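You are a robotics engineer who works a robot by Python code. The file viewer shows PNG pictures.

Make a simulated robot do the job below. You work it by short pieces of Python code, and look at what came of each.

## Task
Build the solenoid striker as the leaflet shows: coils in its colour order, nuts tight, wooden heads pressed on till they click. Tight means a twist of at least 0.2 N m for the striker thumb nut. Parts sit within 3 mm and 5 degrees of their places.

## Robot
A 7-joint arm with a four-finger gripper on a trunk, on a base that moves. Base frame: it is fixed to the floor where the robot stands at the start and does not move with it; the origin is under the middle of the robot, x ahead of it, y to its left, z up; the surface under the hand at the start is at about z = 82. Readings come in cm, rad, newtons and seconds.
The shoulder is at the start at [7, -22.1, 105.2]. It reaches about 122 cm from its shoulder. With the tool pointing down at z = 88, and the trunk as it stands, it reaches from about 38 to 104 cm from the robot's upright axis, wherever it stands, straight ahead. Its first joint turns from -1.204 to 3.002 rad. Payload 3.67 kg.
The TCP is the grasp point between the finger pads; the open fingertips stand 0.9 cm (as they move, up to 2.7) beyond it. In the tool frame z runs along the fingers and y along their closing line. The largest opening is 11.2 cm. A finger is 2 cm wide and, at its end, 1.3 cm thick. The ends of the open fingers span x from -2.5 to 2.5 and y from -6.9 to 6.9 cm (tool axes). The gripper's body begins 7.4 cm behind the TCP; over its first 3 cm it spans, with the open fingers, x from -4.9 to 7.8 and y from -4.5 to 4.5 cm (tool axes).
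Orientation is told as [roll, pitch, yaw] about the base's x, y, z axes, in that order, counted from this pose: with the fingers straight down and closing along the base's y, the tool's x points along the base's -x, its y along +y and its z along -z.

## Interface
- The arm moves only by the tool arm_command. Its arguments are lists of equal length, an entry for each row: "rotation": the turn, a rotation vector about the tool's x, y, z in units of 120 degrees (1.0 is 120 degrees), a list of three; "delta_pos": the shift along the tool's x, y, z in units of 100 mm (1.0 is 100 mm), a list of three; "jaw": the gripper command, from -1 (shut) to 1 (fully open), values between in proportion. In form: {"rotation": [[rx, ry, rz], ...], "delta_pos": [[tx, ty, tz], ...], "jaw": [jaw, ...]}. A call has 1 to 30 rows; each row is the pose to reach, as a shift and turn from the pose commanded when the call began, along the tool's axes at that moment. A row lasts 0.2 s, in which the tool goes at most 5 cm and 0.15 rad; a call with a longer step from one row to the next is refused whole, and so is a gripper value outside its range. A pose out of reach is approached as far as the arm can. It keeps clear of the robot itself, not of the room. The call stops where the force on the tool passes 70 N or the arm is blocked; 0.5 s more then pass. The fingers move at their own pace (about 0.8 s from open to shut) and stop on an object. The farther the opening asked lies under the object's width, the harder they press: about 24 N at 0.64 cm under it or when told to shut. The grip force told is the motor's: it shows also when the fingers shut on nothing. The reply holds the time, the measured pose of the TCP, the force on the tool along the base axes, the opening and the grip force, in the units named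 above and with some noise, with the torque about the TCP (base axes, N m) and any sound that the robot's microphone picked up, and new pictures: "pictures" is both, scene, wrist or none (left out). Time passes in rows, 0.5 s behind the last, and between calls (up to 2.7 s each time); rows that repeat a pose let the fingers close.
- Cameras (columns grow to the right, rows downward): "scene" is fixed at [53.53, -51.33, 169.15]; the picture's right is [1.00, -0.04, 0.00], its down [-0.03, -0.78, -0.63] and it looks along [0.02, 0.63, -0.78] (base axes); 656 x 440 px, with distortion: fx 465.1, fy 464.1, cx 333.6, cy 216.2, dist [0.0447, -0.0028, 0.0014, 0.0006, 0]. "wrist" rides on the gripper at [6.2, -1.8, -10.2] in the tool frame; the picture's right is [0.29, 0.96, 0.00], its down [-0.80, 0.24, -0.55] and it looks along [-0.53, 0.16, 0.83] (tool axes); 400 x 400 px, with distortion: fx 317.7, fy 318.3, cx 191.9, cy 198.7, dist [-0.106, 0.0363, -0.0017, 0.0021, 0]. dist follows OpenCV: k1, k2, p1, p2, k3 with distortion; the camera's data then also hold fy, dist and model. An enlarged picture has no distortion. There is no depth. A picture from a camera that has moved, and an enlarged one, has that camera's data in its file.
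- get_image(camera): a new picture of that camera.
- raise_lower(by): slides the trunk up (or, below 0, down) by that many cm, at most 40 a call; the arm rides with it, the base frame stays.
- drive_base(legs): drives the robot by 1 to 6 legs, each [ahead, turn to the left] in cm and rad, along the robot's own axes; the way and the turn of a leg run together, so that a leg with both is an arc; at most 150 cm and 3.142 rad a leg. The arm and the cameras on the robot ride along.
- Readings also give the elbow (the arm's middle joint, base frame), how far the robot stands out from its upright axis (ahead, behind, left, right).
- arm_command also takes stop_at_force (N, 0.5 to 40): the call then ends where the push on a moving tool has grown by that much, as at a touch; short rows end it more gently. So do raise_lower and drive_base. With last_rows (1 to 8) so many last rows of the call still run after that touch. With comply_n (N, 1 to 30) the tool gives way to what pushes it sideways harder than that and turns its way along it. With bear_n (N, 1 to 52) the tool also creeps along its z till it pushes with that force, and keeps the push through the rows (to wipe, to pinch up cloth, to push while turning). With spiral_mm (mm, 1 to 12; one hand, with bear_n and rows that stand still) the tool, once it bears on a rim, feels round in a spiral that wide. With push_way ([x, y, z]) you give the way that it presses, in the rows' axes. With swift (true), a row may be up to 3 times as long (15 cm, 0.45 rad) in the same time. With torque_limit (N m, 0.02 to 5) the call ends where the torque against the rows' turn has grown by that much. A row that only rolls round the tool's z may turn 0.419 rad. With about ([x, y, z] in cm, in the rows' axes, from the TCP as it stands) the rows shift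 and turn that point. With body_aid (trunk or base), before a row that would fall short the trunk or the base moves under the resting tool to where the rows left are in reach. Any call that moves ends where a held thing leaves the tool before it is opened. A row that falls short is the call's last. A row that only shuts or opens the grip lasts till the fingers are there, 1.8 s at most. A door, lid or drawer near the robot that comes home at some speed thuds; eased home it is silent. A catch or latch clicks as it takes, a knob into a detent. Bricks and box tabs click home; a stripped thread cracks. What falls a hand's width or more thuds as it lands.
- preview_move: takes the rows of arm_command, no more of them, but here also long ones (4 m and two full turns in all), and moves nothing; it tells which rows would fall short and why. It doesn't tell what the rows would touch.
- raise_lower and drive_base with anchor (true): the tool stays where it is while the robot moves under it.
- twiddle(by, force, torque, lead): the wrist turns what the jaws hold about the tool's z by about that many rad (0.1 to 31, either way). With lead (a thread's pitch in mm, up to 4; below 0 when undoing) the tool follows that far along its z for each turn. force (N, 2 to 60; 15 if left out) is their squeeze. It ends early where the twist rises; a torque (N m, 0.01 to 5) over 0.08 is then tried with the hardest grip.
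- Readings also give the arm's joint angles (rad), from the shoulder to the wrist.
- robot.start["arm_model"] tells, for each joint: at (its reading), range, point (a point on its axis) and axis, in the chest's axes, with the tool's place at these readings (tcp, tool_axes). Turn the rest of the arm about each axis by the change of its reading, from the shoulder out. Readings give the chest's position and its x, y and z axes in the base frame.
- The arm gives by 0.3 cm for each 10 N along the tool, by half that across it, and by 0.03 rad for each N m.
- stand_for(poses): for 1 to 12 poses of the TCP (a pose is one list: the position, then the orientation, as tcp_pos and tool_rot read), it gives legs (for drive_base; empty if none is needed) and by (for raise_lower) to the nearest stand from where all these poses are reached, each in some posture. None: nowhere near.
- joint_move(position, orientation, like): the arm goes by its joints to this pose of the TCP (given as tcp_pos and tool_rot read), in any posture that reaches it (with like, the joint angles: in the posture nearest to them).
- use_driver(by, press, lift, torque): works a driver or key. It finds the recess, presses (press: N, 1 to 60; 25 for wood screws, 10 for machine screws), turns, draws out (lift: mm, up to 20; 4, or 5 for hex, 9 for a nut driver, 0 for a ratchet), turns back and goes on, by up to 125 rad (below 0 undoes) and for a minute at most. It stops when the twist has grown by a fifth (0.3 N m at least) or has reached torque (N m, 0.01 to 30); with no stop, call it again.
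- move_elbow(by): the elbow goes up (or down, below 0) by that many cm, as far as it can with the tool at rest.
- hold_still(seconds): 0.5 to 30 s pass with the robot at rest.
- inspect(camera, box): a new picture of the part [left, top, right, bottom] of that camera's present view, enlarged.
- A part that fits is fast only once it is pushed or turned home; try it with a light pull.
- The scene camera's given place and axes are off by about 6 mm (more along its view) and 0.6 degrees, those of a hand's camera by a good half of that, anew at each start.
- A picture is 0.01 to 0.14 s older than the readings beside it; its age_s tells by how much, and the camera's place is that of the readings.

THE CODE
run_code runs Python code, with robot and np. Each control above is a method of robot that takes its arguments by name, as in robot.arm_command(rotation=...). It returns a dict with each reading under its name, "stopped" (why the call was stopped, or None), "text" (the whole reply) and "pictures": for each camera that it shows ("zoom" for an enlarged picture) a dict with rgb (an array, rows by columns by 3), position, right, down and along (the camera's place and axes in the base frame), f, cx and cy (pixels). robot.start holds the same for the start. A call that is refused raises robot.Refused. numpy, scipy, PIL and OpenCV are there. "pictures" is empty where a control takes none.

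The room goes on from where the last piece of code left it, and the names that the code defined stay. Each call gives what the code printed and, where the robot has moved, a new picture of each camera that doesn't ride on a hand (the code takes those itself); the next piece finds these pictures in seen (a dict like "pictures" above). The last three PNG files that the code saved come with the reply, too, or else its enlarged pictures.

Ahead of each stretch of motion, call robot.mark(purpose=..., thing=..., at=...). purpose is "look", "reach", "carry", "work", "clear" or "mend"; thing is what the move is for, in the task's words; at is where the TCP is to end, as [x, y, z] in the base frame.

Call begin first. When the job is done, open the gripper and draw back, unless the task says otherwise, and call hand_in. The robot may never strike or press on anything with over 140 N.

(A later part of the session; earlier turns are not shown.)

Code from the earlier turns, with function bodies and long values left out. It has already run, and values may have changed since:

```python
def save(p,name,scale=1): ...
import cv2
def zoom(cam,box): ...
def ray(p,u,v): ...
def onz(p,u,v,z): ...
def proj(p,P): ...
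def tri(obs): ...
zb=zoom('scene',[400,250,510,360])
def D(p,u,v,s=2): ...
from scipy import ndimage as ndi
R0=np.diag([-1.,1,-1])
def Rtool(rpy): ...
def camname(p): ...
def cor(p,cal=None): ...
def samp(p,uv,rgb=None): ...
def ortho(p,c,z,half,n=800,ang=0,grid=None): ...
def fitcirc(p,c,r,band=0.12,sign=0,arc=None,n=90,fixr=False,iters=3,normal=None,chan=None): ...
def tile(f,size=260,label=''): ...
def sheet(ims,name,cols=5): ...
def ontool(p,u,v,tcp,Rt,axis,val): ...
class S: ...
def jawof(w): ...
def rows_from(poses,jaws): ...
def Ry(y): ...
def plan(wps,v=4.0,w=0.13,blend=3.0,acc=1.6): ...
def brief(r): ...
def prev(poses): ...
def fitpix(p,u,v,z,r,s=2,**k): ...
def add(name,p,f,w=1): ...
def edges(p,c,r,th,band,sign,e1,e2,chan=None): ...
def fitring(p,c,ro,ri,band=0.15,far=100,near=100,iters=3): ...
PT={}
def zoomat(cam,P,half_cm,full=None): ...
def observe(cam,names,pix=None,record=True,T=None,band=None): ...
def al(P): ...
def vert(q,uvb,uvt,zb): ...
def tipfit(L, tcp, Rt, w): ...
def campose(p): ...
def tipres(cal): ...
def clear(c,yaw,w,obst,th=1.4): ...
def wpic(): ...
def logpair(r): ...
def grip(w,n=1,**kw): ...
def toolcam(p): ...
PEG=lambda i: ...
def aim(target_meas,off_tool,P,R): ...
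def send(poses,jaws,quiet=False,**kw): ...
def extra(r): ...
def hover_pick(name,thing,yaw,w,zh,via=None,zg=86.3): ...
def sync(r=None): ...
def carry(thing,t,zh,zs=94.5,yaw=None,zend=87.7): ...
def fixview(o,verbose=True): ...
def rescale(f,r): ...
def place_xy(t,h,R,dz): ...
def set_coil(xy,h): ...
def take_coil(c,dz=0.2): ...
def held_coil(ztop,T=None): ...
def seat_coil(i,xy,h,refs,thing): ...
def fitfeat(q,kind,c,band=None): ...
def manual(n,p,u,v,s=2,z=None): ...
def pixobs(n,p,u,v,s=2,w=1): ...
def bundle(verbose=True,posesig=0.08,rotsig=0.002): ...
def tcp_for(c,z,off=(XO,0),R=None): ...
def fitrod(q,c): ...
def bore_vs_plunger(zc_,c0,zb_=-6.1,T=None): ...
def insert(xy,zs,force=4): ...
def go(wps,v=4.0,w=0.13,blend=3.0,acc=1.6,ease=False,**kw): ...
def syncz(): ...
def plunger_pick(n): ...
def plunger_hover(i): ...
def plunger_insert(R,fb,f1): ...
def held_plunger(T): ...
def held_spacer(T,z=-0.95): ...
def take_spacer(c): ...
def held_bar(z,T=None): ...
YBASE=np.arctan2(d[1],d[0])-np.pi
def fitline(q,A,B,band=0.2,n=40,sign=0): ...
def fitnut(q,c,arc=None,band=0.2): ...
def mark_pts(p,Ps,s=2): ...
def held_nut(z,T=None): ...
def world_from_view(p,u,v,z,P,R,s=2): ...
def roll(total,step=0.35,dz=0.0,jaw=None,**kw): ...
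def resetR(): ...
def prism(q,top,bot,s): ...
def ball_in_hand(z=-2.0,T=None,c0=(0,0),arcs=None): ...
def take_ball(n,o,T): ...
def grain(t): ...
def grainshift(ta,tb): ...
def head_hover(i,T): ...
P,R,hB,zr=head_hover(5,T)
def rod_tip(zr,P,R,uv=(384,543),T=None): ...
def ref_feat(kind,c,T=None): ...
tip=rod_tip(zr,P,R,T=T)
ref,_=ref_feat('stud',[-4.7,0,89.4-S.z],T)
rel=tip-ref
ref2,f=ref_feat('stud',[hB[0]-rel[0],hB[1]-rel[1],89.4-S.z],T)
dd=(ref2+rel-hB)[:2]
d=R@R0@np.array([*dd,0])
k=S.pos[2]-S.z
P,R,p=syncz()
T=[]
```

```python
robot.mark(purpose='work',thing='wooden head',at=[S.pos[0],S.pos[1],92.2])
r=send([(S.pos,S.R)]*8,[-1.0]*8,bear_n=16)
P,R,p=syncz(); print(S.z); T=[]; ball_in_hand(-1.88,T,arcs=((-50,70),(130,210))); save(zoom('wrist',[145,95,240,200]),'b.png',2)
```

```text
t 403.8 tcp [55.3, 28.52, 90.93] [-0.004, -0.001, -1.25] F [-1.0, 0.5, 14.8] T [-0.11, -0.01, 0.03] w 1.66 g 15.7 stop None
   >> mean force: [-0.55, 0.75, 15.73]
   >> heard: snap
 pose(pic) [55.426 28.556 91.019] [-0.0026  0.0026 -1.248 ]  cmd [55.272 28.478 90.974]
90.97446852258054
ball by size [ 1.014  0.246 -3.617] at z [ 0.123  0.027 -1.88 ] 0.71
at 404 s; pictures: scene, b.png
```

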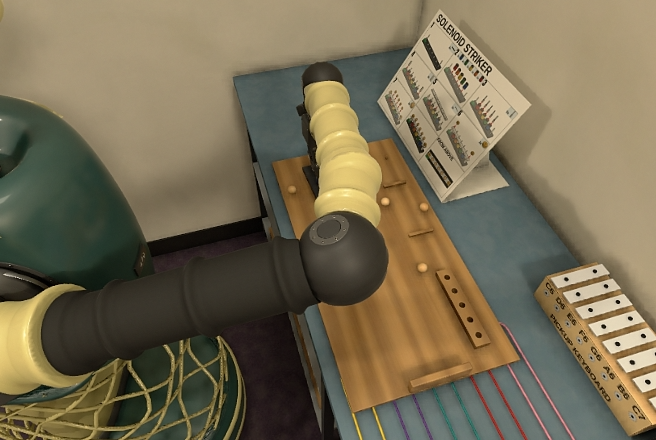

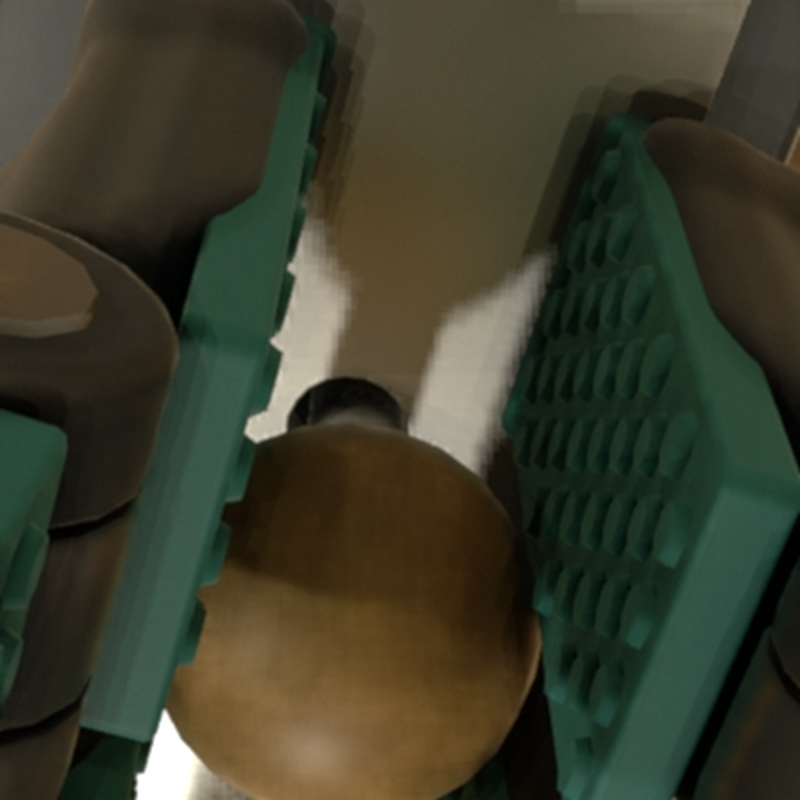

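```python
def ball_any(z,T=None):
    qf=toolcam(wpic()); u,v=proj(qf,[0,0,z])[0]; zb_=zoom('wrist',[u-45,v-45,u+45,v+45]); q=toolcam(zb_); c=np.array([-0.03,-0.02,z]); arcs=((-50,70),(130,210))
    f=fitcirc(q,c,1.066,band=0.3,normal=c-q['position'],arc=arcs); f=fitcirc(q,f['c'],f['r'],band=0.08,normal=f['c']-q['position'],arc=arcs)
    d=f['c']-q['position']; hx=q['position']+d*(-0.04-q['position'][0])/d[0]; print('ball by size',rescale(f,1.066).round(3),'on the notch line',hx.round(3),round(f['inl'],2))
    if T is not None: T.append(tile(f,400))
    return hx
T=[]; h=ball_any(-0.6,T); print('ball z',S.z+h[2])
z0=S.pos.copy()
r=send([(z0+[0,0,0.25],S.R),(z0+[0,0,0.5],S.R)],[-1.0]*2); P,R,p=syncz(); h=ball_any(h[2],T); print('ball z',S.z+h[2])
z0=S.pos.copy(); ps=[(z0+[0,0,k],S.R) for k in (0.15,0.3,0.45,0.6,0.75,0.9)]
r=send(ps,[-1.0]*len(ps),stop_at_force=3); P,R,p=syncz(); h=ball_any(h[2],T); print('ball z',S.z+h[2]); sheet(T,'a.png',3)
```

```text
ball by size [-0.072 -0.028 -0.595] on the notch line [-0.04  -0.02  -0.651] 0.85
ball z 90.32302593995287
t 404.3 tcp [55.29, 28.52, 90.93] [-0.002, -0.001, -1.25] F [-1.1, 0.5, 4.3] T [-0.01, 0.03, 0.01] w 1.66 g 15.5 stop None
 pose(pic) [55.419 28.549 91.028] [-0.0025  0.0028 -1.2478]  cmd [55.426 28.556 91.519]
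ball by size [-0.073 -0.028 -0.591] on the notch line [-0.04  -0.02  -0.651] 0.84
ball z 90.32836739509918
t 406.1 tcp [55.26, 28.52, 91.45] [-0.004, 0.0, -1.248] F [0.1, 0.0, -0.9] T [-0.02, 0.03, 0.05] w 1.66 g 14.8 stop stopped in row 6: the force on the tool changed by as much as was asked; the commanded pose now lies on the row's line, as far along as the tool got
 pose(pic) [55.325 28.565 91.412] [-0.0028  0.0036 -1.2455]  cmd [55.419 28.549 91.433]
ball by size [-0.065 -0.024 -0.604] on the notch line [-0.04  -0.018 -0.649] 0.94
ball z 90.78257347670042
at 406 s; pictures: scene, a.png
```

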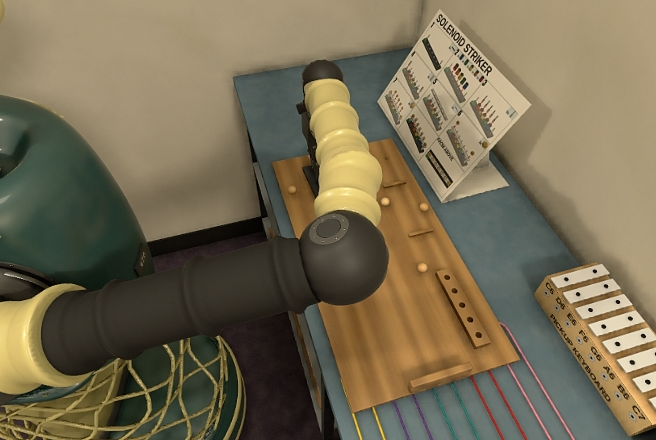

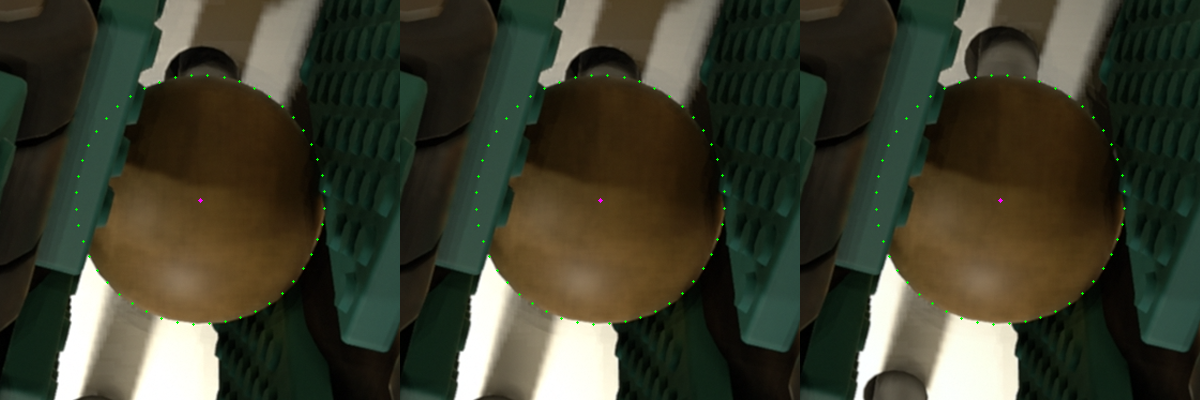

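```python
def head_release_and_hover(n,zs=96):
    robot.mark(purpose='clear',thing='wooden head',at=[S.pos[0],S.pos[1],zs])
    z0=S.pos.copy(); send([(z0-[0,0,0.25],S.R),(z0-[0,0,0.42],S.R)]+[(z0-[0,0,0.42],S.R)]*3,[S.jaw]*2+[jawof(3.4)]*3)
    c=PT[n]; robot.mark(purpose='reach',thing='wooden head',at=[c[0],c[1],85.7])
    r=go([([S.pos[0],S.pos[1],zs+0.7],),([c[0],c[1],zs],YBASE),([c[0],c[1],88.3],)],blend=1.8,ease=True)
    P,R,p=syncz(); save(p,'a.png',2)
    o=observe('wrist',[n],record=False); print(PT[n]); assert o[n]['inl']>0.75 and np.linalg.norm(o[n]['c'][:2]-c[:2])<0.35
    return o
VC=np.array([-0.04,-0.025])
def take_ball(n,o,T):
    c=(rescale(o[n],1.066)+o[n]['c'])/2; R=campose(wpic())[1]
    g=np.array([*place_xy(c,VC,R,0),c[2]+2.0])
    r=go([([g[0],g[1],g[2]+1.6],),(g,)],v=0.8,blend=0.3,stop_at_force=4); assert not r['stopped']
    P,R,p=syncz(); h,hz,f,zb_=ball_in_hand(83.72-S.z,T); h=(h+hz)/2; assert f['inl']>0.7
    d=h[:2]-VC
    if np.linalg.norm(d)>0.05:
        tgt=S.pos+R@R0@np.array([*d,0]); r=send([(tgt,S.R)]*2,[jawof(2.9)]*2); P,R,p=syncz(); h,hz,f,zb_=ball_in_hand(h[2],T); h=(h+hz)/2
    r=grip(0); P,R,p=syncz(); h2,hz2,f,zb_=ball_in_hand(h[2],T,arcs=((-50,70),(130,210)))
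    print('moved on closing',(hz2-h).round(3)); assert 1.5<r['width']<2.0
    return hz2
def head_hover(i,T,z):
    t=PEG(i)
    robot.mark(purpose='carry',thing='wooden head',at=[t[0],t[1],92.2])
    r=go([([S.pos[0],S.pos[1],97.5],),([t[0],t[1],97.5],YBASE),([t[0],t[1],96.3],)],blend=2,ease=True)
    P,R,p=syncz(); save(p,'a.png',2)
    h,hz,f,zb_=ball_in_hand(z,T,arcs=((-50,70),(130,210)))
    zr=zoom('wrist',[155,85,223,153]); save(zr,'c.png',2)
    return P,R,(h+hz)/2,zr
o=head_release_and_hover('b4')
T=[]; hB=take_ball('b4',o,T); P,R,hB,zr=head_hover(4,T,hB[2]); sheet(T,'b.png',4)
```

```text
t 407.3 tcp [55.34, 28.59, 90.95] [-0.002, 0.0, -1.248] F [0.3, -0.2, -0.4] T [0.01, -0.05, -0.03] w 3.37 g 0.1 stop None
   >> mean force: [-0.39, -0.27, -0.15]
t 409.5 tcp [47.85, 26.74, 88.34] [-0.004, 0.0, -1.248] F [-0.4, 0.0, 0.8] T [0.0, 0.03, 0.01] w 3.37 g 0.0 stop None
 pose(pic) [47.594 26.604 88.391] [-0.0024  0.004  -1.2498]  cmd [47.658 26.643 88.3  ]
b4 wrist [47.64 26.67 83.71] 1.075 0 0.005 1.0
[47.65802165 26.64260379 83.72191552]
t 410.9 tcp [47.72, 26.84, 85.65] [-0.004, 0.0, -1.248] F [0.7, 0.0, -0.8] T [0.0, -0.01, -0.03] w 3.37 g 0.0 stop None
 pose(pic) [47.57  26.767 85.679] [-0.003   0.0041 -1.2458]  cmd [47.665 26.666 85.771]
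ball by size [ 0.043 -0.023 -1.913] at z [ 0.059 -0.019 -1.945] 0.99
t 411.4 tcp [47.82, 26.65, 85.65] [-0.004, 0.0, -1.248] F [0.5, 0.2, -0.5] T [0.05, 0.03, 0.02] w 2.89 g 0.1 stop None
 pose(pic) [47.78  26.555 85.637] [-0.0032  0.0028 -1.2481]  cmd [47.603 26.683 85.679]
ball by size [-0.057 -0.    -1.894] at z [-0.04   0.004 -1.929] 0.99
t 412.2 tcp [47.71, 26.82, 85.81] [-0.004, 0.0, -1.248] F [0.7, -1.0, -0.1] T [-0.02, -0.01, 0.02] w 1.74 g 23.9 stop None
   >> mean force: [0.01, 0.27, 0.1]
 pose(pic) [47.662 26.683 85.804] [-0.0026  0.0035 -1.2484]  cmd [47.78  26.555 85.637]
ball by size [-0.11  -0.043 -1.824] at z [-0.066 -0.032 -1.912] 0.96
moved on closing [-0.018 -0.034 -0.   ]
t 414.5 tcp [56.63, 24.49, 96.25] [-0.004, 0.0, -1.248] F [-0.7, 0.5, -0.4] T [-0.03, -0.02, 0.0] w 1.74 g 23.6 stop None
 pose(pic) [56.64  24.283 96.317] [-0.0018  0.0032 -1.2485]  cmd [56.498 24.434 96.3  ]
ball by size [-0.078 -0.032 -1.88 ] at z [-0.062 -0.028 -1.912] 0.97
at 414 s; pictures: scene, a.png, c.png, b.png
```

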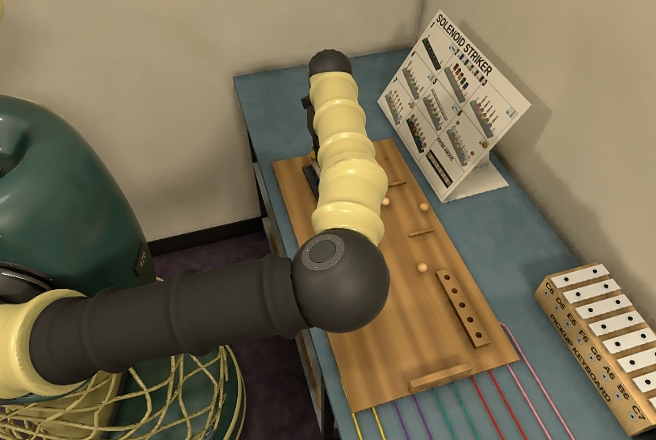

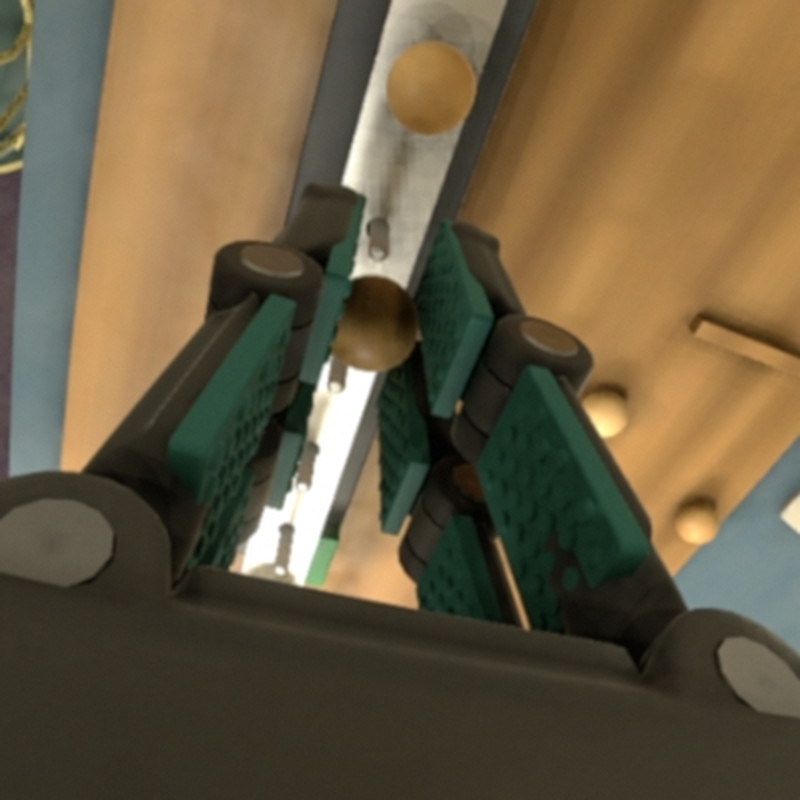

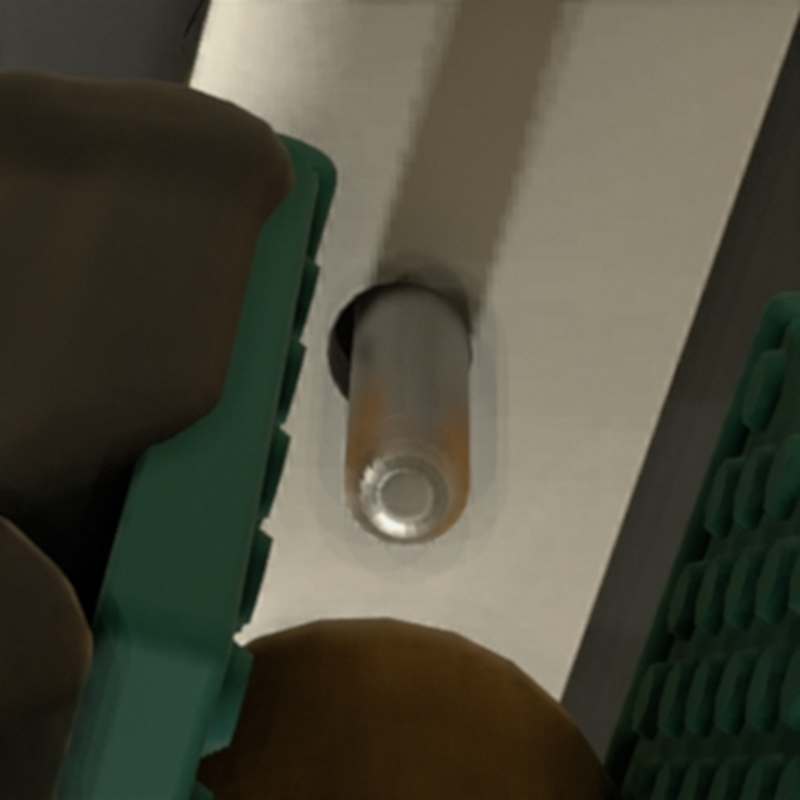

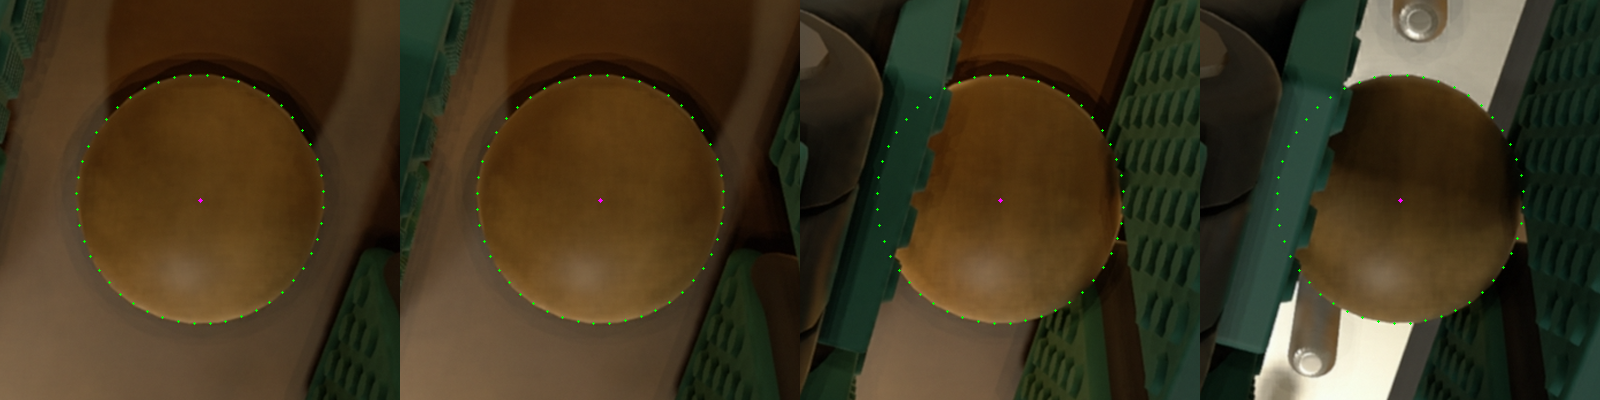

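```python
def head_on(P,R,hB,zr,uv):
    T=[]; tip=rod_tip(zr,P,R,uv,T=T); ref,f=ref_feat('ball',[-4.4+tip[0],tip[1],90.35-S.z],T); rel=tip-ref; assert f['inl']>0.7
    d=R@R0@np.array([*(tip-hB)[:2],0]); print(d); assert np.linalg.norm(d)<0.5
    r=go([(S.pos+[d[0],d[1],93.65-S.z],)],v=1.2,ease=True)
    P,R,p=syncz(); ref2,f=ref_feat('ball',[hB[0]-rel[0],hB[1]-rel[1],90.35-S.z],T); dd=(ref2+rel-hB)[:2]; print('left',dd); sheet(T,'a.png',3)
    assert np.linalg.norm(dd)<0.25 and f['inl']>0.7
    d=R@R0@np.array([*dd,0]); k=S.pos[2]-S.z
    r=insert(S.pos[:2]+d[:2]*0.9,[z+k for z in (93.5,93.3,93.15,93.0,92.8,92.6,92.4,92.2)],force=5)
    P,R,p=syncz(); print('felt at',S.z); assert S.z+hB[2]<91.08
def head_press(hB):
    robot.mark(purpose='work',thing='wooden head',at=[S.pos[0],S.pos[1],92.2])
    k=S.pos[2]-S.z; zs_=np.arange(S.z-0.2,91.6,-0.2)
    r=insert(S.pos[:2],[z+k for z in zs_],force=16); snap='snap' in r['text'] or 'click' in r['text']
    P,R,p=syncz(); T=[]; h=ball_any(90.35-S.z,T); print('ball z',S.z+h[2],'snap',snap); sheet(T,'b.png',1)
    return r,h,snap
head_on(P,R,hB,zr,(406,491))
r,h,snap=head_press(hB)
```

```text
tip [-0.201  0.066 -5.863] 0.0046
ref [-4.551  0.056 -5.933] 1.068 0.98
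[0.04890512 0.15437798 0.00025332]
t 415.7 tcp [56.61, 24.73, 93.61] [-0.004, 0.0, -1.248] F [-0.2, -0.2, 0.1] T [0.02, 0.01, 0.0] w 1.74 g 23.5 stop None
 pose(pic) [56.605 24.555 93.584] [-0.0022  0.0036 -1.2486]  cmd [56.689 24.437 93.683]
ref [-4.379  0.015 -3.247] 1.069 1.0
left [0.04085399 0.05371101]
t 417.8 tcp [56.76, 24.53, 92.7] [-0.004, 0.0, -1.248] F [-0.3, 0.7, 0.3] T [0.01, -0.04, -0.03] w 1.74 g 23.5 stop stopped in row 8: the force on the tool changed by as much as was asked; the commanded pose now lies on the row's line, as far along as the tool got
 pose(pic) [56.629 24.541 92.808] [-0.0024  0.0029 -1.2478]  cmd [56.662 24.535 92.757]
felt at 92.7537620936081
t 419.1 tcp [56.73, 24.44, 92.07] [-0.002, 0.002, -1.248] F [0.1, 0.6, 9.8] T [0.03, 0.03, 0.04] w 1.74 g 24.5 stop None
   >> heard: snap
 pose(pic) [56.58  24.493 92.191] [-3.0000e-04  6.2000e-03 -1.2493e+00]  cmd [56.629 24.541 91.808]
ball by size [-0.071 -0.036 -1.863] on the notch line [-0.04  -0.028 -1.924] 0.85
ball z 90.20648850900808 snap True
at 419 s; pictures: scene, a.png, b.png
```

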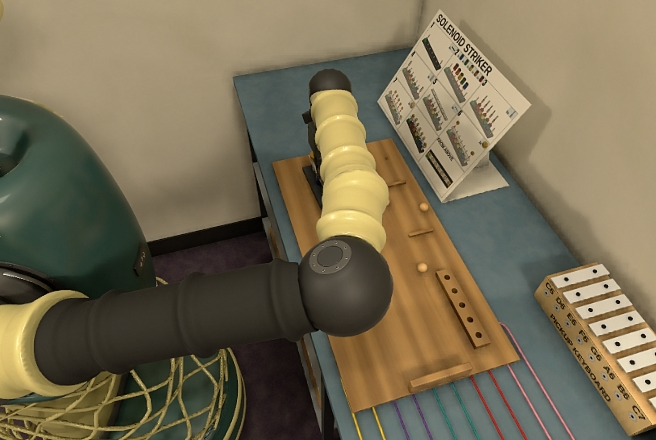

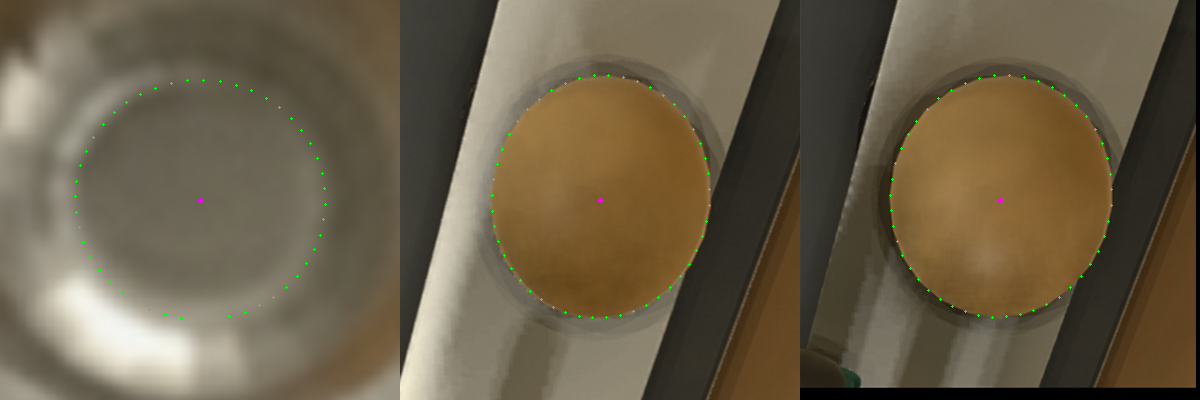

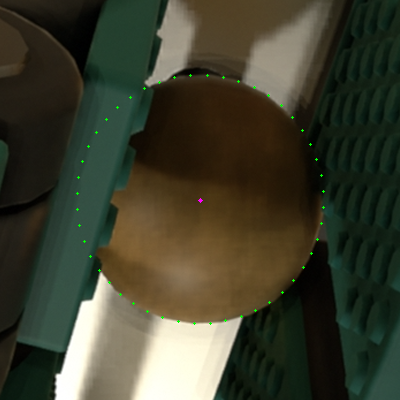

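```python
def head_pull():
    z0=S.pos.copy(); up=max(S.last['ft_force'][2],0)*0.033+0.1
    send([(z0+[0,0,up*0.6],S.R),(z0+[0,0,up],S.R)],[S.jaw]*2)
    z0=S.pos.copy(); za=S.last['tcp_pos'][2]; ps=[(z0+[0,0,k],S.R) for k in (0.15,0.3,0.45,0.6,0.75,0.9)]
    r=send(ps,[S.jaw]*len(ps),stop_at_force=3); P,R,p=syncz(); print('pulled to',S.z)
    assert r['stopped'] and S.z<92.85
head_pull()
o=head_release_and_hover('b3')
T=[]; hB=take_ball('b3',o,T); P,R,hB,zr=head_hover(3,T,hB[2]); sheet(T,'b.png',4)
```

```text
t 419.7 tcp [56.74, 24.42, 92.08] [-0.004, 0.0, -1.248] F [0.2, 0.0, 0.0] T [0.03, 0.04, -0.02] w 1.74 g 23.6 stop None
t 421.4 tcp [56.72, 24.39, 92.58] [-0.004, 0.0, -1.248] F [0.4, -0.5, -0.5] T [0.03, 0.04, -0.02] w 1.74 g 23.8 stop stopped in row 6: the force on the tool changed by as much as was asked; the commanded pose now lies on the row's line, as far along as the tool got
 pose(pic) [56.703 24.521 92.598] [-0.0048  0.0038 -1.2477]  cmd [56.58  24.493 92.615]
pulled to 92.58902137953777
t 422.6 tcp [56.6, 24.63, 92.22] [-0.004, 0.0, -1.248] F [0.4, 0.3, 0.7] T [0.01, 0.0, 0.0] w 3.43 g 0.1 stop None
   >> mean force: [-0.11, -0.02, -0.14]
t 424.9 tcp [70.43, 22.26, 88.33] [-0.004, 0.0, -1.248] F [0.7, -0.4, -0.2] T [0.05, -0.01, 0.01] w 3.43 g 0.0 stop None
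 pose(pic) [70.326 22.178 88.246] [-0.005   0.0025 -1.2476]  cmd [70.427 22.152 88.3  ]
b3 wrist [70.41 22.19 83.7 ] 1.069 0 0.004 1.0
[70.42685798 22.15154429 83.72248509]
t 426.3 tcp [70.47, 22.14, 85.76] [-0.004, 0.0, -1.248] F [0.2, -0.8, 0.8] T [-0.02, 0.03, 0.0] w 3.43 g 0.0 stop None
 pose(pic) [70.502 22.119 85.792] [-0.003   0.0053 -1.2484]  cmd [70.443 22.171 85.724]
ball by size [-0.112 -0.013 -1.974] at z [-0.071 -0.003 -2.056] 1.0
t 427.1 tcp [70.49, 22.27, 85.76] [-0.004, 0.0, -1.248] F [-0.6, -0.1, -0.4] T [0.01, -0.04, 0.0] w 2.88 g 0.0 stop None
 pose(pic) [70.371 22.137 85.76 ] [-0.002   0.0027 -1.2484]  cmd [70.502 22.173 85.792]
ball by size [-0.022 -0.058 -1.963] at z [ 0.003 -0.051 -2.015] 0.99
t 427.7 tcp [70.51, 22.26, 85.74] [-0.004, 0.0, -1.248] F [-0.6, 0.2, -0.4] T [0.03, -0.01, 0.01] w 1.74 g 23.9 stop None
   >> mean force: [-0.04, 0.23, 0.24]
 pose(pic) [70.388 22.119 85.738] [-0.0021  0.0029 -1.2484]  cmd [70.371 22.137 85.76 ]
ball by size [-0.101 -0.038 -1.899] at z [-0.057 -0.028 -1.989] 1.0
moved on closing [-0.047  0.027 -0.   ]
t 430.1 tcp [58.09, 20.32, 96.47] [-0.004, 0.0, -1.248] F [0.0, 0.4, -0.2] T [0.0, 0.04, -0.03] w 1.74 g 24.0 stop None
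 pose(pic) [58.136 20.378 96.533] [-0.0036  0.0017 -1.2469]  cmd [57.884 20.255 96.3  ]
ball by size [-0.077 -0.029 -1.942] at z [-0.054 -0.024 -1.989] 1.0
at 430 s; pictures: scene, a.png, c.png, b.png
```

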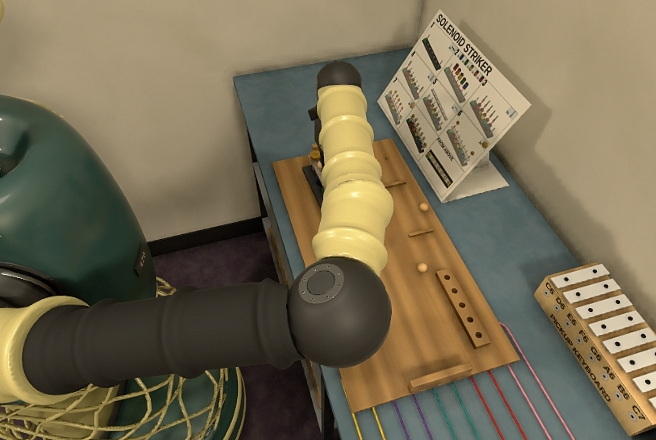

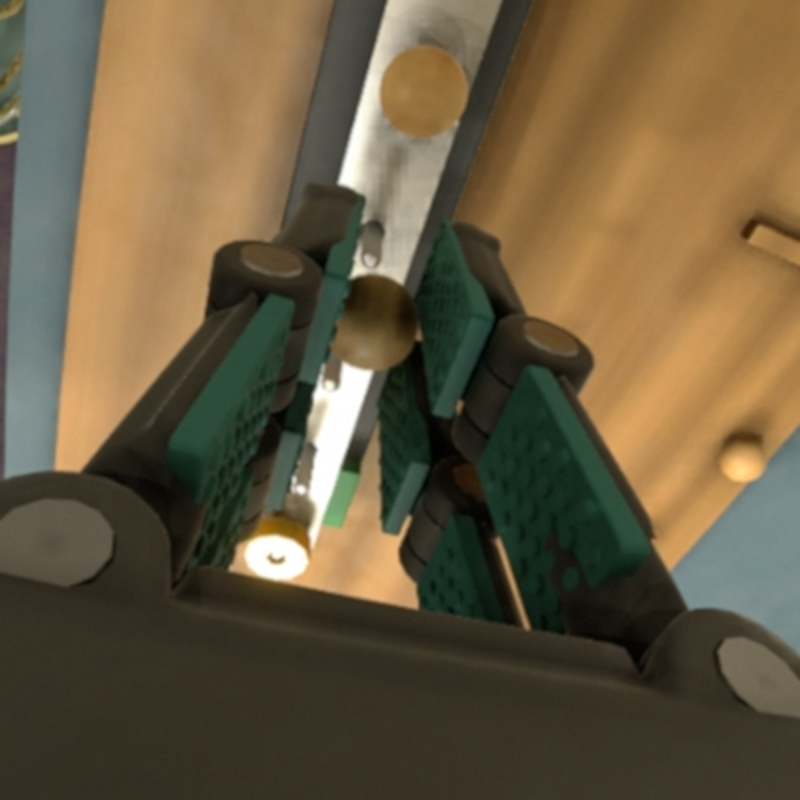

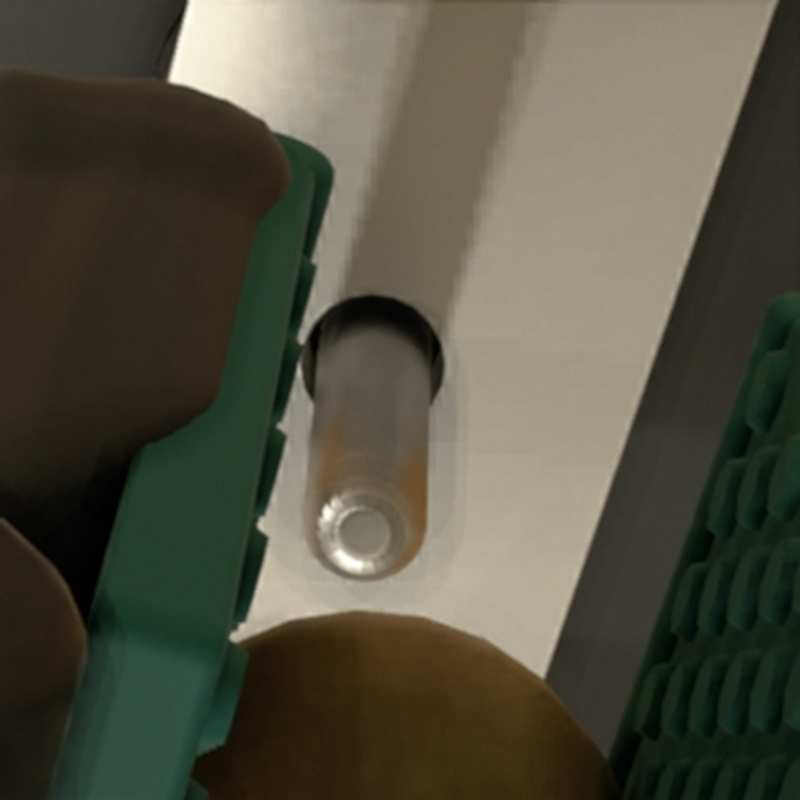

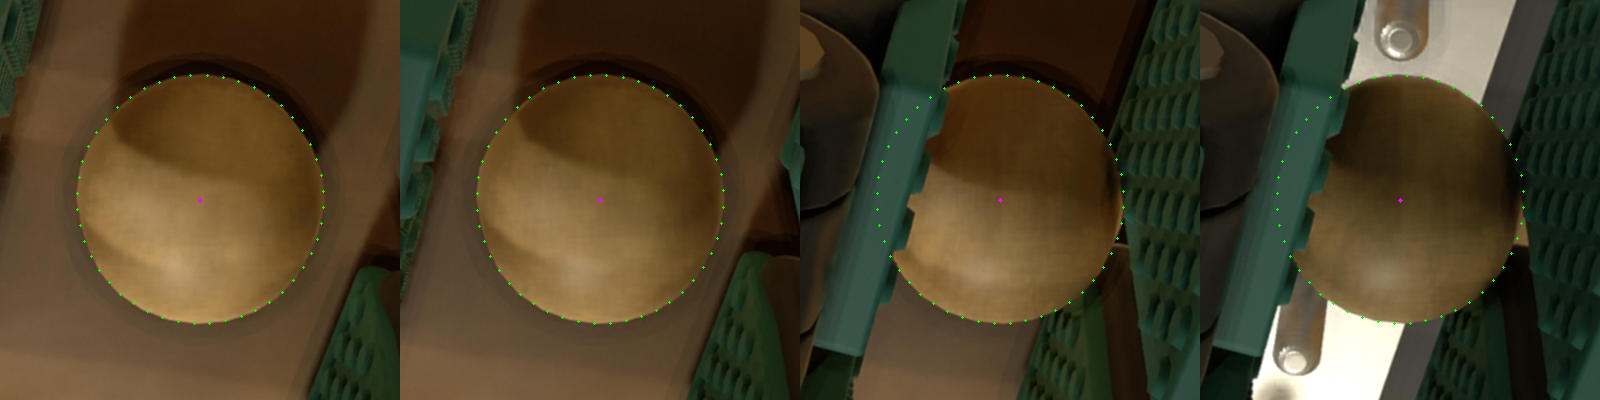

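```python
head_on(P,R,hB,zr,(363,531))
r,h,snap=head_press(hB); assert snap
head_pull()
o=head_release_and_hover('b2')
T=[]; hB=take_ball('b2',o,T); P,R,hB,zr=head_hover(2,T,hB[2]); sheet(T,'b.png',4)
```

```text
tip [ 0.119 -0.054 -6.082] 0.0054
ref [-4.401 -0.063 -6.152] 1.07 0.97
[ 0.03299736 -0.18364676 -0.00021762]
t 431.5 tcp [58.0, 20.27, 93.35] [-0.004, 0.0, -1.248] F [-0.3, 0.6, -0.6] T [0.02, 0.0, 0.01] w 1.74 g 23.4 stop None
 pose(pic) [58.107 20.106 93.56 ] [-0.0043  0.0019 -1.2473]  cmd [58.169 20.194 93.682]
ref [-4.578e+00 -4.000e-03 -3.105e+00] 1.057 0.99
left [0.00792512 0.03232749]
t 433.6 tcp [58.13, 20.23, 92.8] [-0.004, 0.002, -1.248] F [0.6, 0.8, -0.4] T [0.05, 0.04, 0.01] w 1.74 g 23.6 stop stopped in row 8: the force on the tool changed by as much as was asked; the commanded pose now lies on the row's line, as far along as the tool got
 pose(pic) [58.03  20.251 92.902] [-0.0046  0.0048 -1.248 ]  cmd [58.136 20.109 92.855]
felt at 92.85089171972035
t 435.1 tcp [58.18, 20.11, 92.15] [-0.002, 0.002, -1.25] F [0.7, -0.5, 10.8] T [0.06, 0.02, 0.0] w 1.74 g 23.7 stop None
   >> heard: snap
 pose(pic) [58.073 20.178 92.186] [-0.0015  0.005  -1.2493]  cmd [58.03  20.251 91.702]
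ball by size [-0.076 -0.039 -1.907] on the notch line [-0.04  -0.03  -1.979] 0.92
ball z 90.1895922573827 snap True
t 435.6 tcp [58.13, 20.1, 92.15] [-0.002, 0.0, -1.248] F [0.4, 0.3, 1.4] T [0.02, -0.01, -0.03] w 1.74 g 23.5 stop None
t 437.3 tcp [58.03, 20.29, 92.65] [-0.004, 0.0, -1.248] F [-0.1, 0.5, -0.7] T [0.02, 0.04, -0.01] w 1.74 g 23.7 stop stopped in row 6: the force on the tool changed by as much as was asked; the commanded pose now lies on the row's line, as far along as the tool got
 pose(pic) [57.995 20.159 92.547] [-0.0034  0.0028 -1.2469]  cmd [58.073 20.178 92.643]
pulled to 92.59832903013961
t 438.5 tcp [58.08, 20.17, 92.3] [0.002, -0.001, -1.248] F [0.2, 0.0, -0.2] T [0.0, 0.03, -0.01] w 3.44 g 0.1 stop None
   >> mean force: [0.33, -0.39, 0.12]
t 441.4 tcp [79.66, 20.29, 88.27] [0.0, 0.003, -1.249] F [-0.3, 0.9, 0.5] T [0.01, 0.0, -0.04] w 3.44 g 0.0 stop None
 pose(pic) [79.635 20.2   88.503] [ 0.      0.0043 -1.2484]  cmd [79.54  20.202 88.3  ]
b2 wrist [79.61 20.18 83.75] 1.077 0 0.005 1.0
[79.5400222  20.20207079 83.72436222]
t 443.0 tcp [79.68, 20.22, 85.79] [0.0, 0.003, -1.249] F [-0.5, -0.1, -0.3] T [-0.01, 0.01, 0.02] w 3.44 g 0.0 stop None
 pose(pic) [79.62  20.262 85.781] [-1.1000e-03  2.8000e-03 -1.2481e+00]  cmd [79.628 20.183 85.824]
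ball by size [-0.089 -0.063 -1.98 ] at z [-0.048 -0.053 -2.065] 0.98
t 443.5 tcp [79.65, 20.32, 85.73] [-0.002, 0.003, -1.249] F [0.3, 0.4, 0.5] T [0.03, 0.03, -0.03] w 1.8 g 23.7 stop None
   >> mean force: [0.25, 0.36, -0.02]
 pose(pic) [79.594 20.191 85.684] [-0.0019  0.0037 -1.2473]  cmd [79.62  20.262 85.781]
ball by size [-0.117 -0.039 -1.867] at z [-0.04  -0.021 -2.023] 0.98
moved on closing [0.028 0.037 0.   ]
t 446.3 tcp [59.2, 16.07, 96.31] [0.0, 0.003, -1.249] F [-0.2, -0.3, -0.5] T [0.01, 0.0, 0.02] w 1.8 g 23.8 stop None
 pose(pic) [59.259 16.067 96.344] [-1.2000e-03  5.5000e-03 -1.2484e+00]  cmd [59.283 16.094 96.3  ]
ball by size [-0.094 -0.031 -1.909] at z [-0.037 -0.017 -2.023] 0.99
at 446 s; pictures: scene, a.png, c.png, b.png
```

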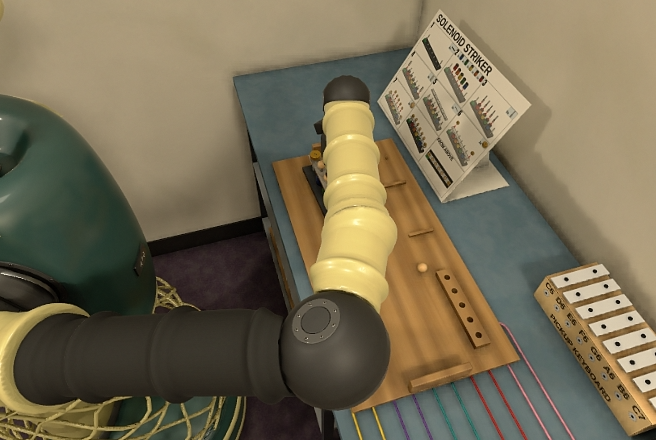

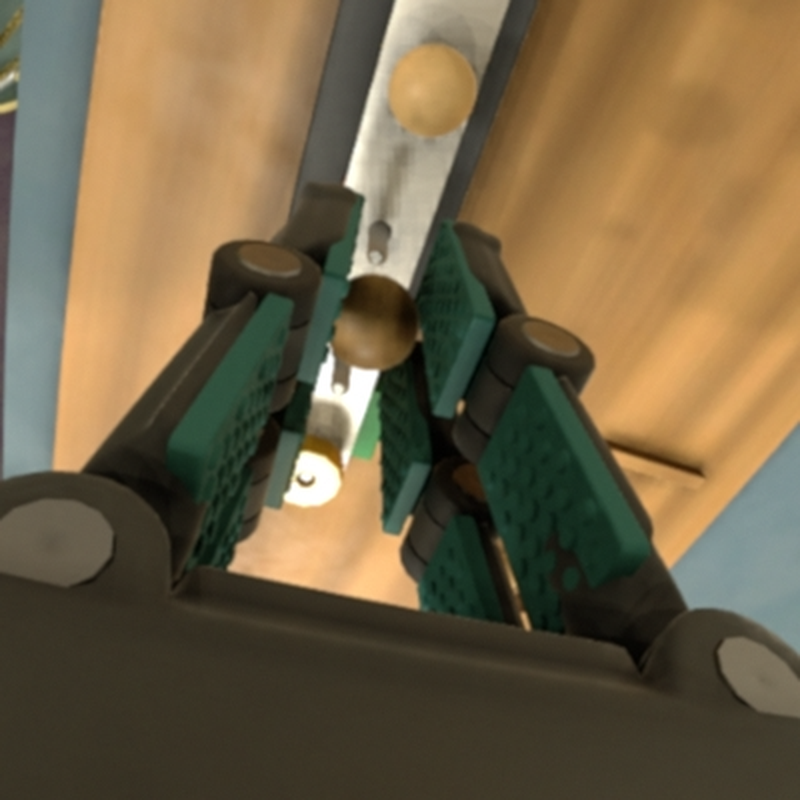

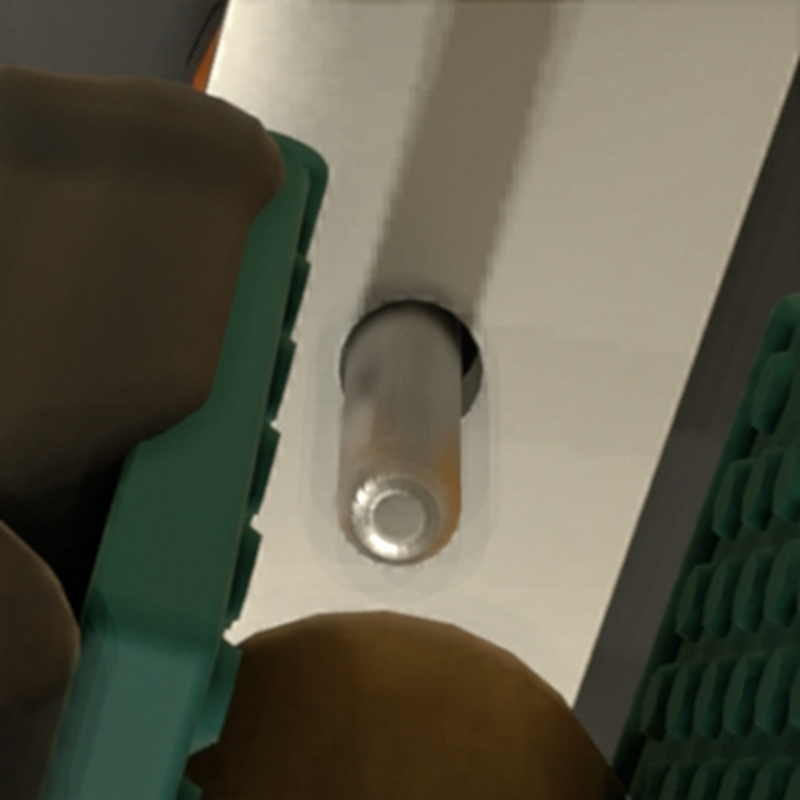

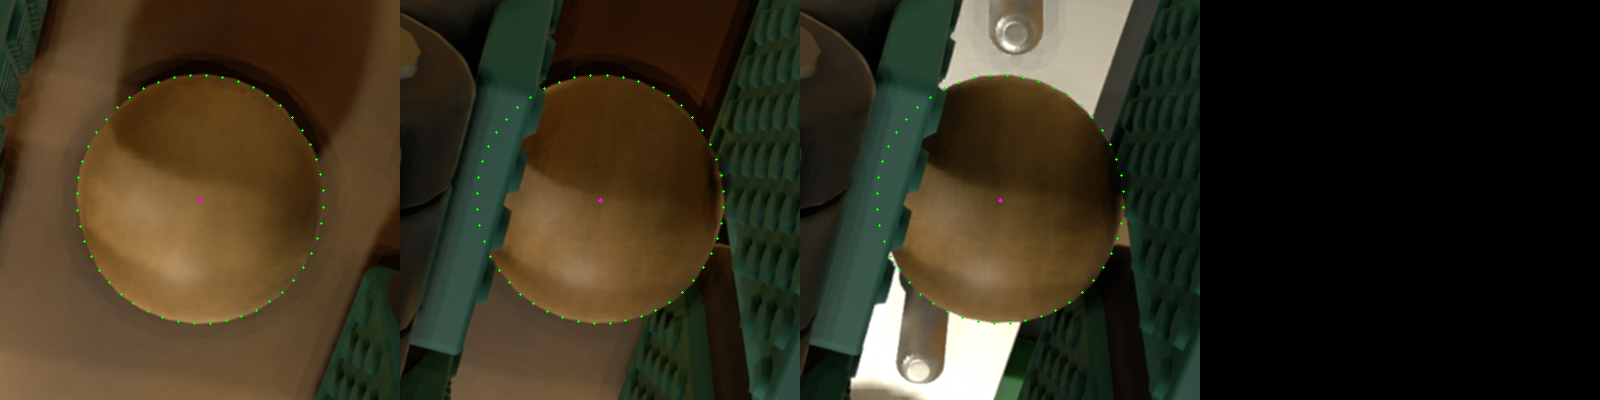

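```python
q=cor(zb); rc=[onz(*D(q,*uv),84.0) for uv in [(508,178),(622,147),(821,778)]]
edge=[(*(rc[0]+(rc[1]-rc[0])*t)[:2],0) for t in np.linspace(0,1,8)]+[(*(rc[0]+(rc[2]-rc[0])*t)[:2],0) for t in np.linspace(0,0.2,8)]
def clear2(c,yaw,obst):
    R=Ry(yaw); out=[]
    for x,y,rr in obst:
        d=R.T@np.array([x-c[0],y-c[1],0]); dx=max(abs(d[0])-2.5,0); ay=abs(d[1]); dy=max(ay-3.1,0.85-ay,0); out.append(np.hypot(dx,dy)-rr)
    return round(min(out),2)
print([(k,clear2(PT['b1'],YBASE+np.radians(k),edge)) for k in range(0,60,5)])
assert clear2(PT['b1'],YBASE+np.radians(35),edge)>0.45
head_on(P,R,hB,zr,(398,515))
r,h,snap=head_press(hB); assert snap
head_pull()
def head_release_and_hover(n,zs=96,yaw=None):
    robot.mark(purpose='clear',thing='wooden head',at=[S.pos[0],S.pos[1],zs])
    z0=S.pos.copy(); send([(z0-[0,0,0.25],S.R),(z0-[0,0,0.42],S.R)]+[(z0-[0,0,0.42],S.R)]*3,[S.jaw]*2+[jawof(3.4)]*3)
    c=PT[n]; robot.mark(purpose='reach',thing='wooden head',at=[c[0],c[1],85.7])
    r=go([([S.pos[0],S.pos[1],zs+0.7],),([c[0],c[1],zs-1],yaw),([c[0],c[1],88.3],)],blend=1.8,ease=True)
    P,R,p=syncz(); save(p,'a.png',2)
    o=observe('wrist',[n],record=False); print(PT[n]); assert o[n]['inl']>0.75 and np.linalg.norm(o[n]['c'][:2]-c[:2])<0.35
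    return o
o=head_release_and_hover('b1',yaw=YBASE+np.radians(35))
T=[]; hB=take_ball('b1',o,T); P,R,hB,zr=head_hover(1,T,hB[2]); sheet(T,'b.png',4)
```

```text
[(0, np.float64(0.0)), (5, np.float64(0.0)), (10, np.float64(0.0)), (15, np.float64(0.12)), (20, np.float64(0.25)), (25, np.float64(0.36)), (30, np.float64(0.44)), (35, np.float64(0.57)), (40, np.float64(0.75)), (45, np.float64(0.96)), (50, np.float64(0.86)), (55, np.float64(0.66))]
tip [-0.07   0.064 -5.907] 0.0046
ref [-4.506  0.115 -5.977] 1.06 0.99
[ 8.24367800e-02  3.21204523e-02 -8.47458022e-05]
t 447.4 tcp [59.37, 16.14, 93.8] [-0.002, 0.003, -1.249] F [0.0, -0.5, 0.5] T [0.0, 0.0, -0.02] w 1.8 g 23.9 stop None
 pose(pic) [59.319 16.147 93.639] [-1.2000e-03  4.6000e-03 -1.2489e+00]  cmd [59.341 16.099 93.667]
ref [-4.486 -0.032 -3.37 ] 1.062 0.99
left [ 0.01634683 -0.0592186 ]
t 449.4 tcp [59.43, 16.14, 92.72] [-0.002, 0.003, -1.249] F [0.2, -0.6, 0.1] T [0.0, 0.04, -0.01] w 1.8 g 23.7 stop stopped in row 7: the force on the tool changed by as much as was asked; the commanded pose now lies on the row's line, as far along as the tool got
 pose(pic) [59.42  16.143 92.746] [-0.002   0.0048 -1.247 ]  cmd [59.273 16.116 92.73 ]
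felt at 92.73323095085792
t 450.7 tcp [59.32, 16.05, 92.27] [0.002, 0.003, -1.249] F [-0.8, -0.2, 9.3] T [0.02, 0.0, 0.0] w 1.8 g 23.4 stop None
   >> heard: snap
 pose(pic) [59.394 16.034 92.258] [ 1.1000e-03  3.9000e-03 -1.2469e+00]  cmd [59.42  16.143 91.746]
ball by size [-0.092 -0.029 -1.92 ] on the notch line [-0.04  -0.016 -2.025] 0.92
ball z 90.23881776238687 snap True
t 451.3 tcp [59.31, 16.01, 92.27] [-0.002, 0.003, -1.249] F [0.1, 1.4, 0.4] T [-0.01, -0.02, 0.01] w 1.8 g 23.5 stop None
t 452.9 tcp [59.41, 16.09, 92.75] [-0.002, 0.003, -1.249] F [0.1, 0.2, -0.6] T [0.01, 0.02, -0.01] w 1.8 g 23.8 stop stopped in row 5: the force on the tool changed by as much as was asked; the commanded pose now lies on the row's line, as far along as the tool got
 pose(pic) [59.359 16.101 92.646] [-6.0000e-04  3.7000e-03 -1.2486e+00]  cmd [59.394 16.034 92.695]
pulled to 92.69793334921954
t 454.1 tcp [59.47, 16.2, 92.23] [-0.002, 0.003, -1.249] F [0.3, 0.3, 0.5] T [0.02, -0.03, -0.04] w 3.32 g 0.0 stop None
   >> mean force: [0.41, 0.24, 0.08]
t 456.9 tcp [76.24, 3.11, 88.36] [-0.001, -0.005, -0.643] F [-0.3, -1.2, 0.2] T [0.0, 0.02, 0.02] w 3.32 g 0.1 stop None
 pose(pic) [76.41   3.09  88.379] [-2.600e-03 -5.000e-04 -6.427e-01]  cmd [76.343  3.065 88.3  ]
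b1 wrist [76.44  3.07 83.76] 1.072 0 0.004 1.0
[76.343391    3.06491268 83.72338661]
t 458.4 tcp [76.45, 3.09, 85.73] [-0.001, -0.005, -0.643] F [0.3, 0.4, 0.4] T [0.0, 0.0, -0.01] w 3.32 g 0.0 stop None
 pose(pic) [76.302  3.004 85.893] [-0.0027 -0.0028 -0.6413]  cmd [76.47   3.076 85.802]
ball by size [-0.073 -0.037 -1.993] at z [-0.024 -0.025 -2.091] 1.0
t 459.1 tcp [76.44, 3.04, 85.68] [-0.003, -0.004, -0.634] F [-1.0, 0.5, 0.0] T [0.0, 0.01, 0.03] w 1.74 g 23.9 stop None
   >> mean force: [0.21, 0.19, 0.06]
 pose(pic) [76.512  2.989 85.668] [-0.0007 -0.0015 -0.6329]  cmd [76.302  3.004 85.893]
ball by size [-0.098 -0.044 -1.876] at z [-0.016 -0.024 -2.042] 0.96
moved on closing [0.033 0.007 0.   ]
t 461.7 tcp [60.59, 11.93, 96.36] [0.002, 0.0, -1.252] F [-0.5, 0.3, -0.2] T [0.03, 0.01, 0.02] w 1.74 g 23.8 stop None
 pose(pic) [60.421 11.877 96.517] [ 3.0000e-04  5.0000e-04 -1.2501e+00]  cmd [60.665 11.933 96.3  ]
ball by size [-0.07  -0.031 -1.923] at z [-0.011 -0.016 -2.042] 1.0
at 462 s; pictures: scene, a.png, c.png, b.png
```

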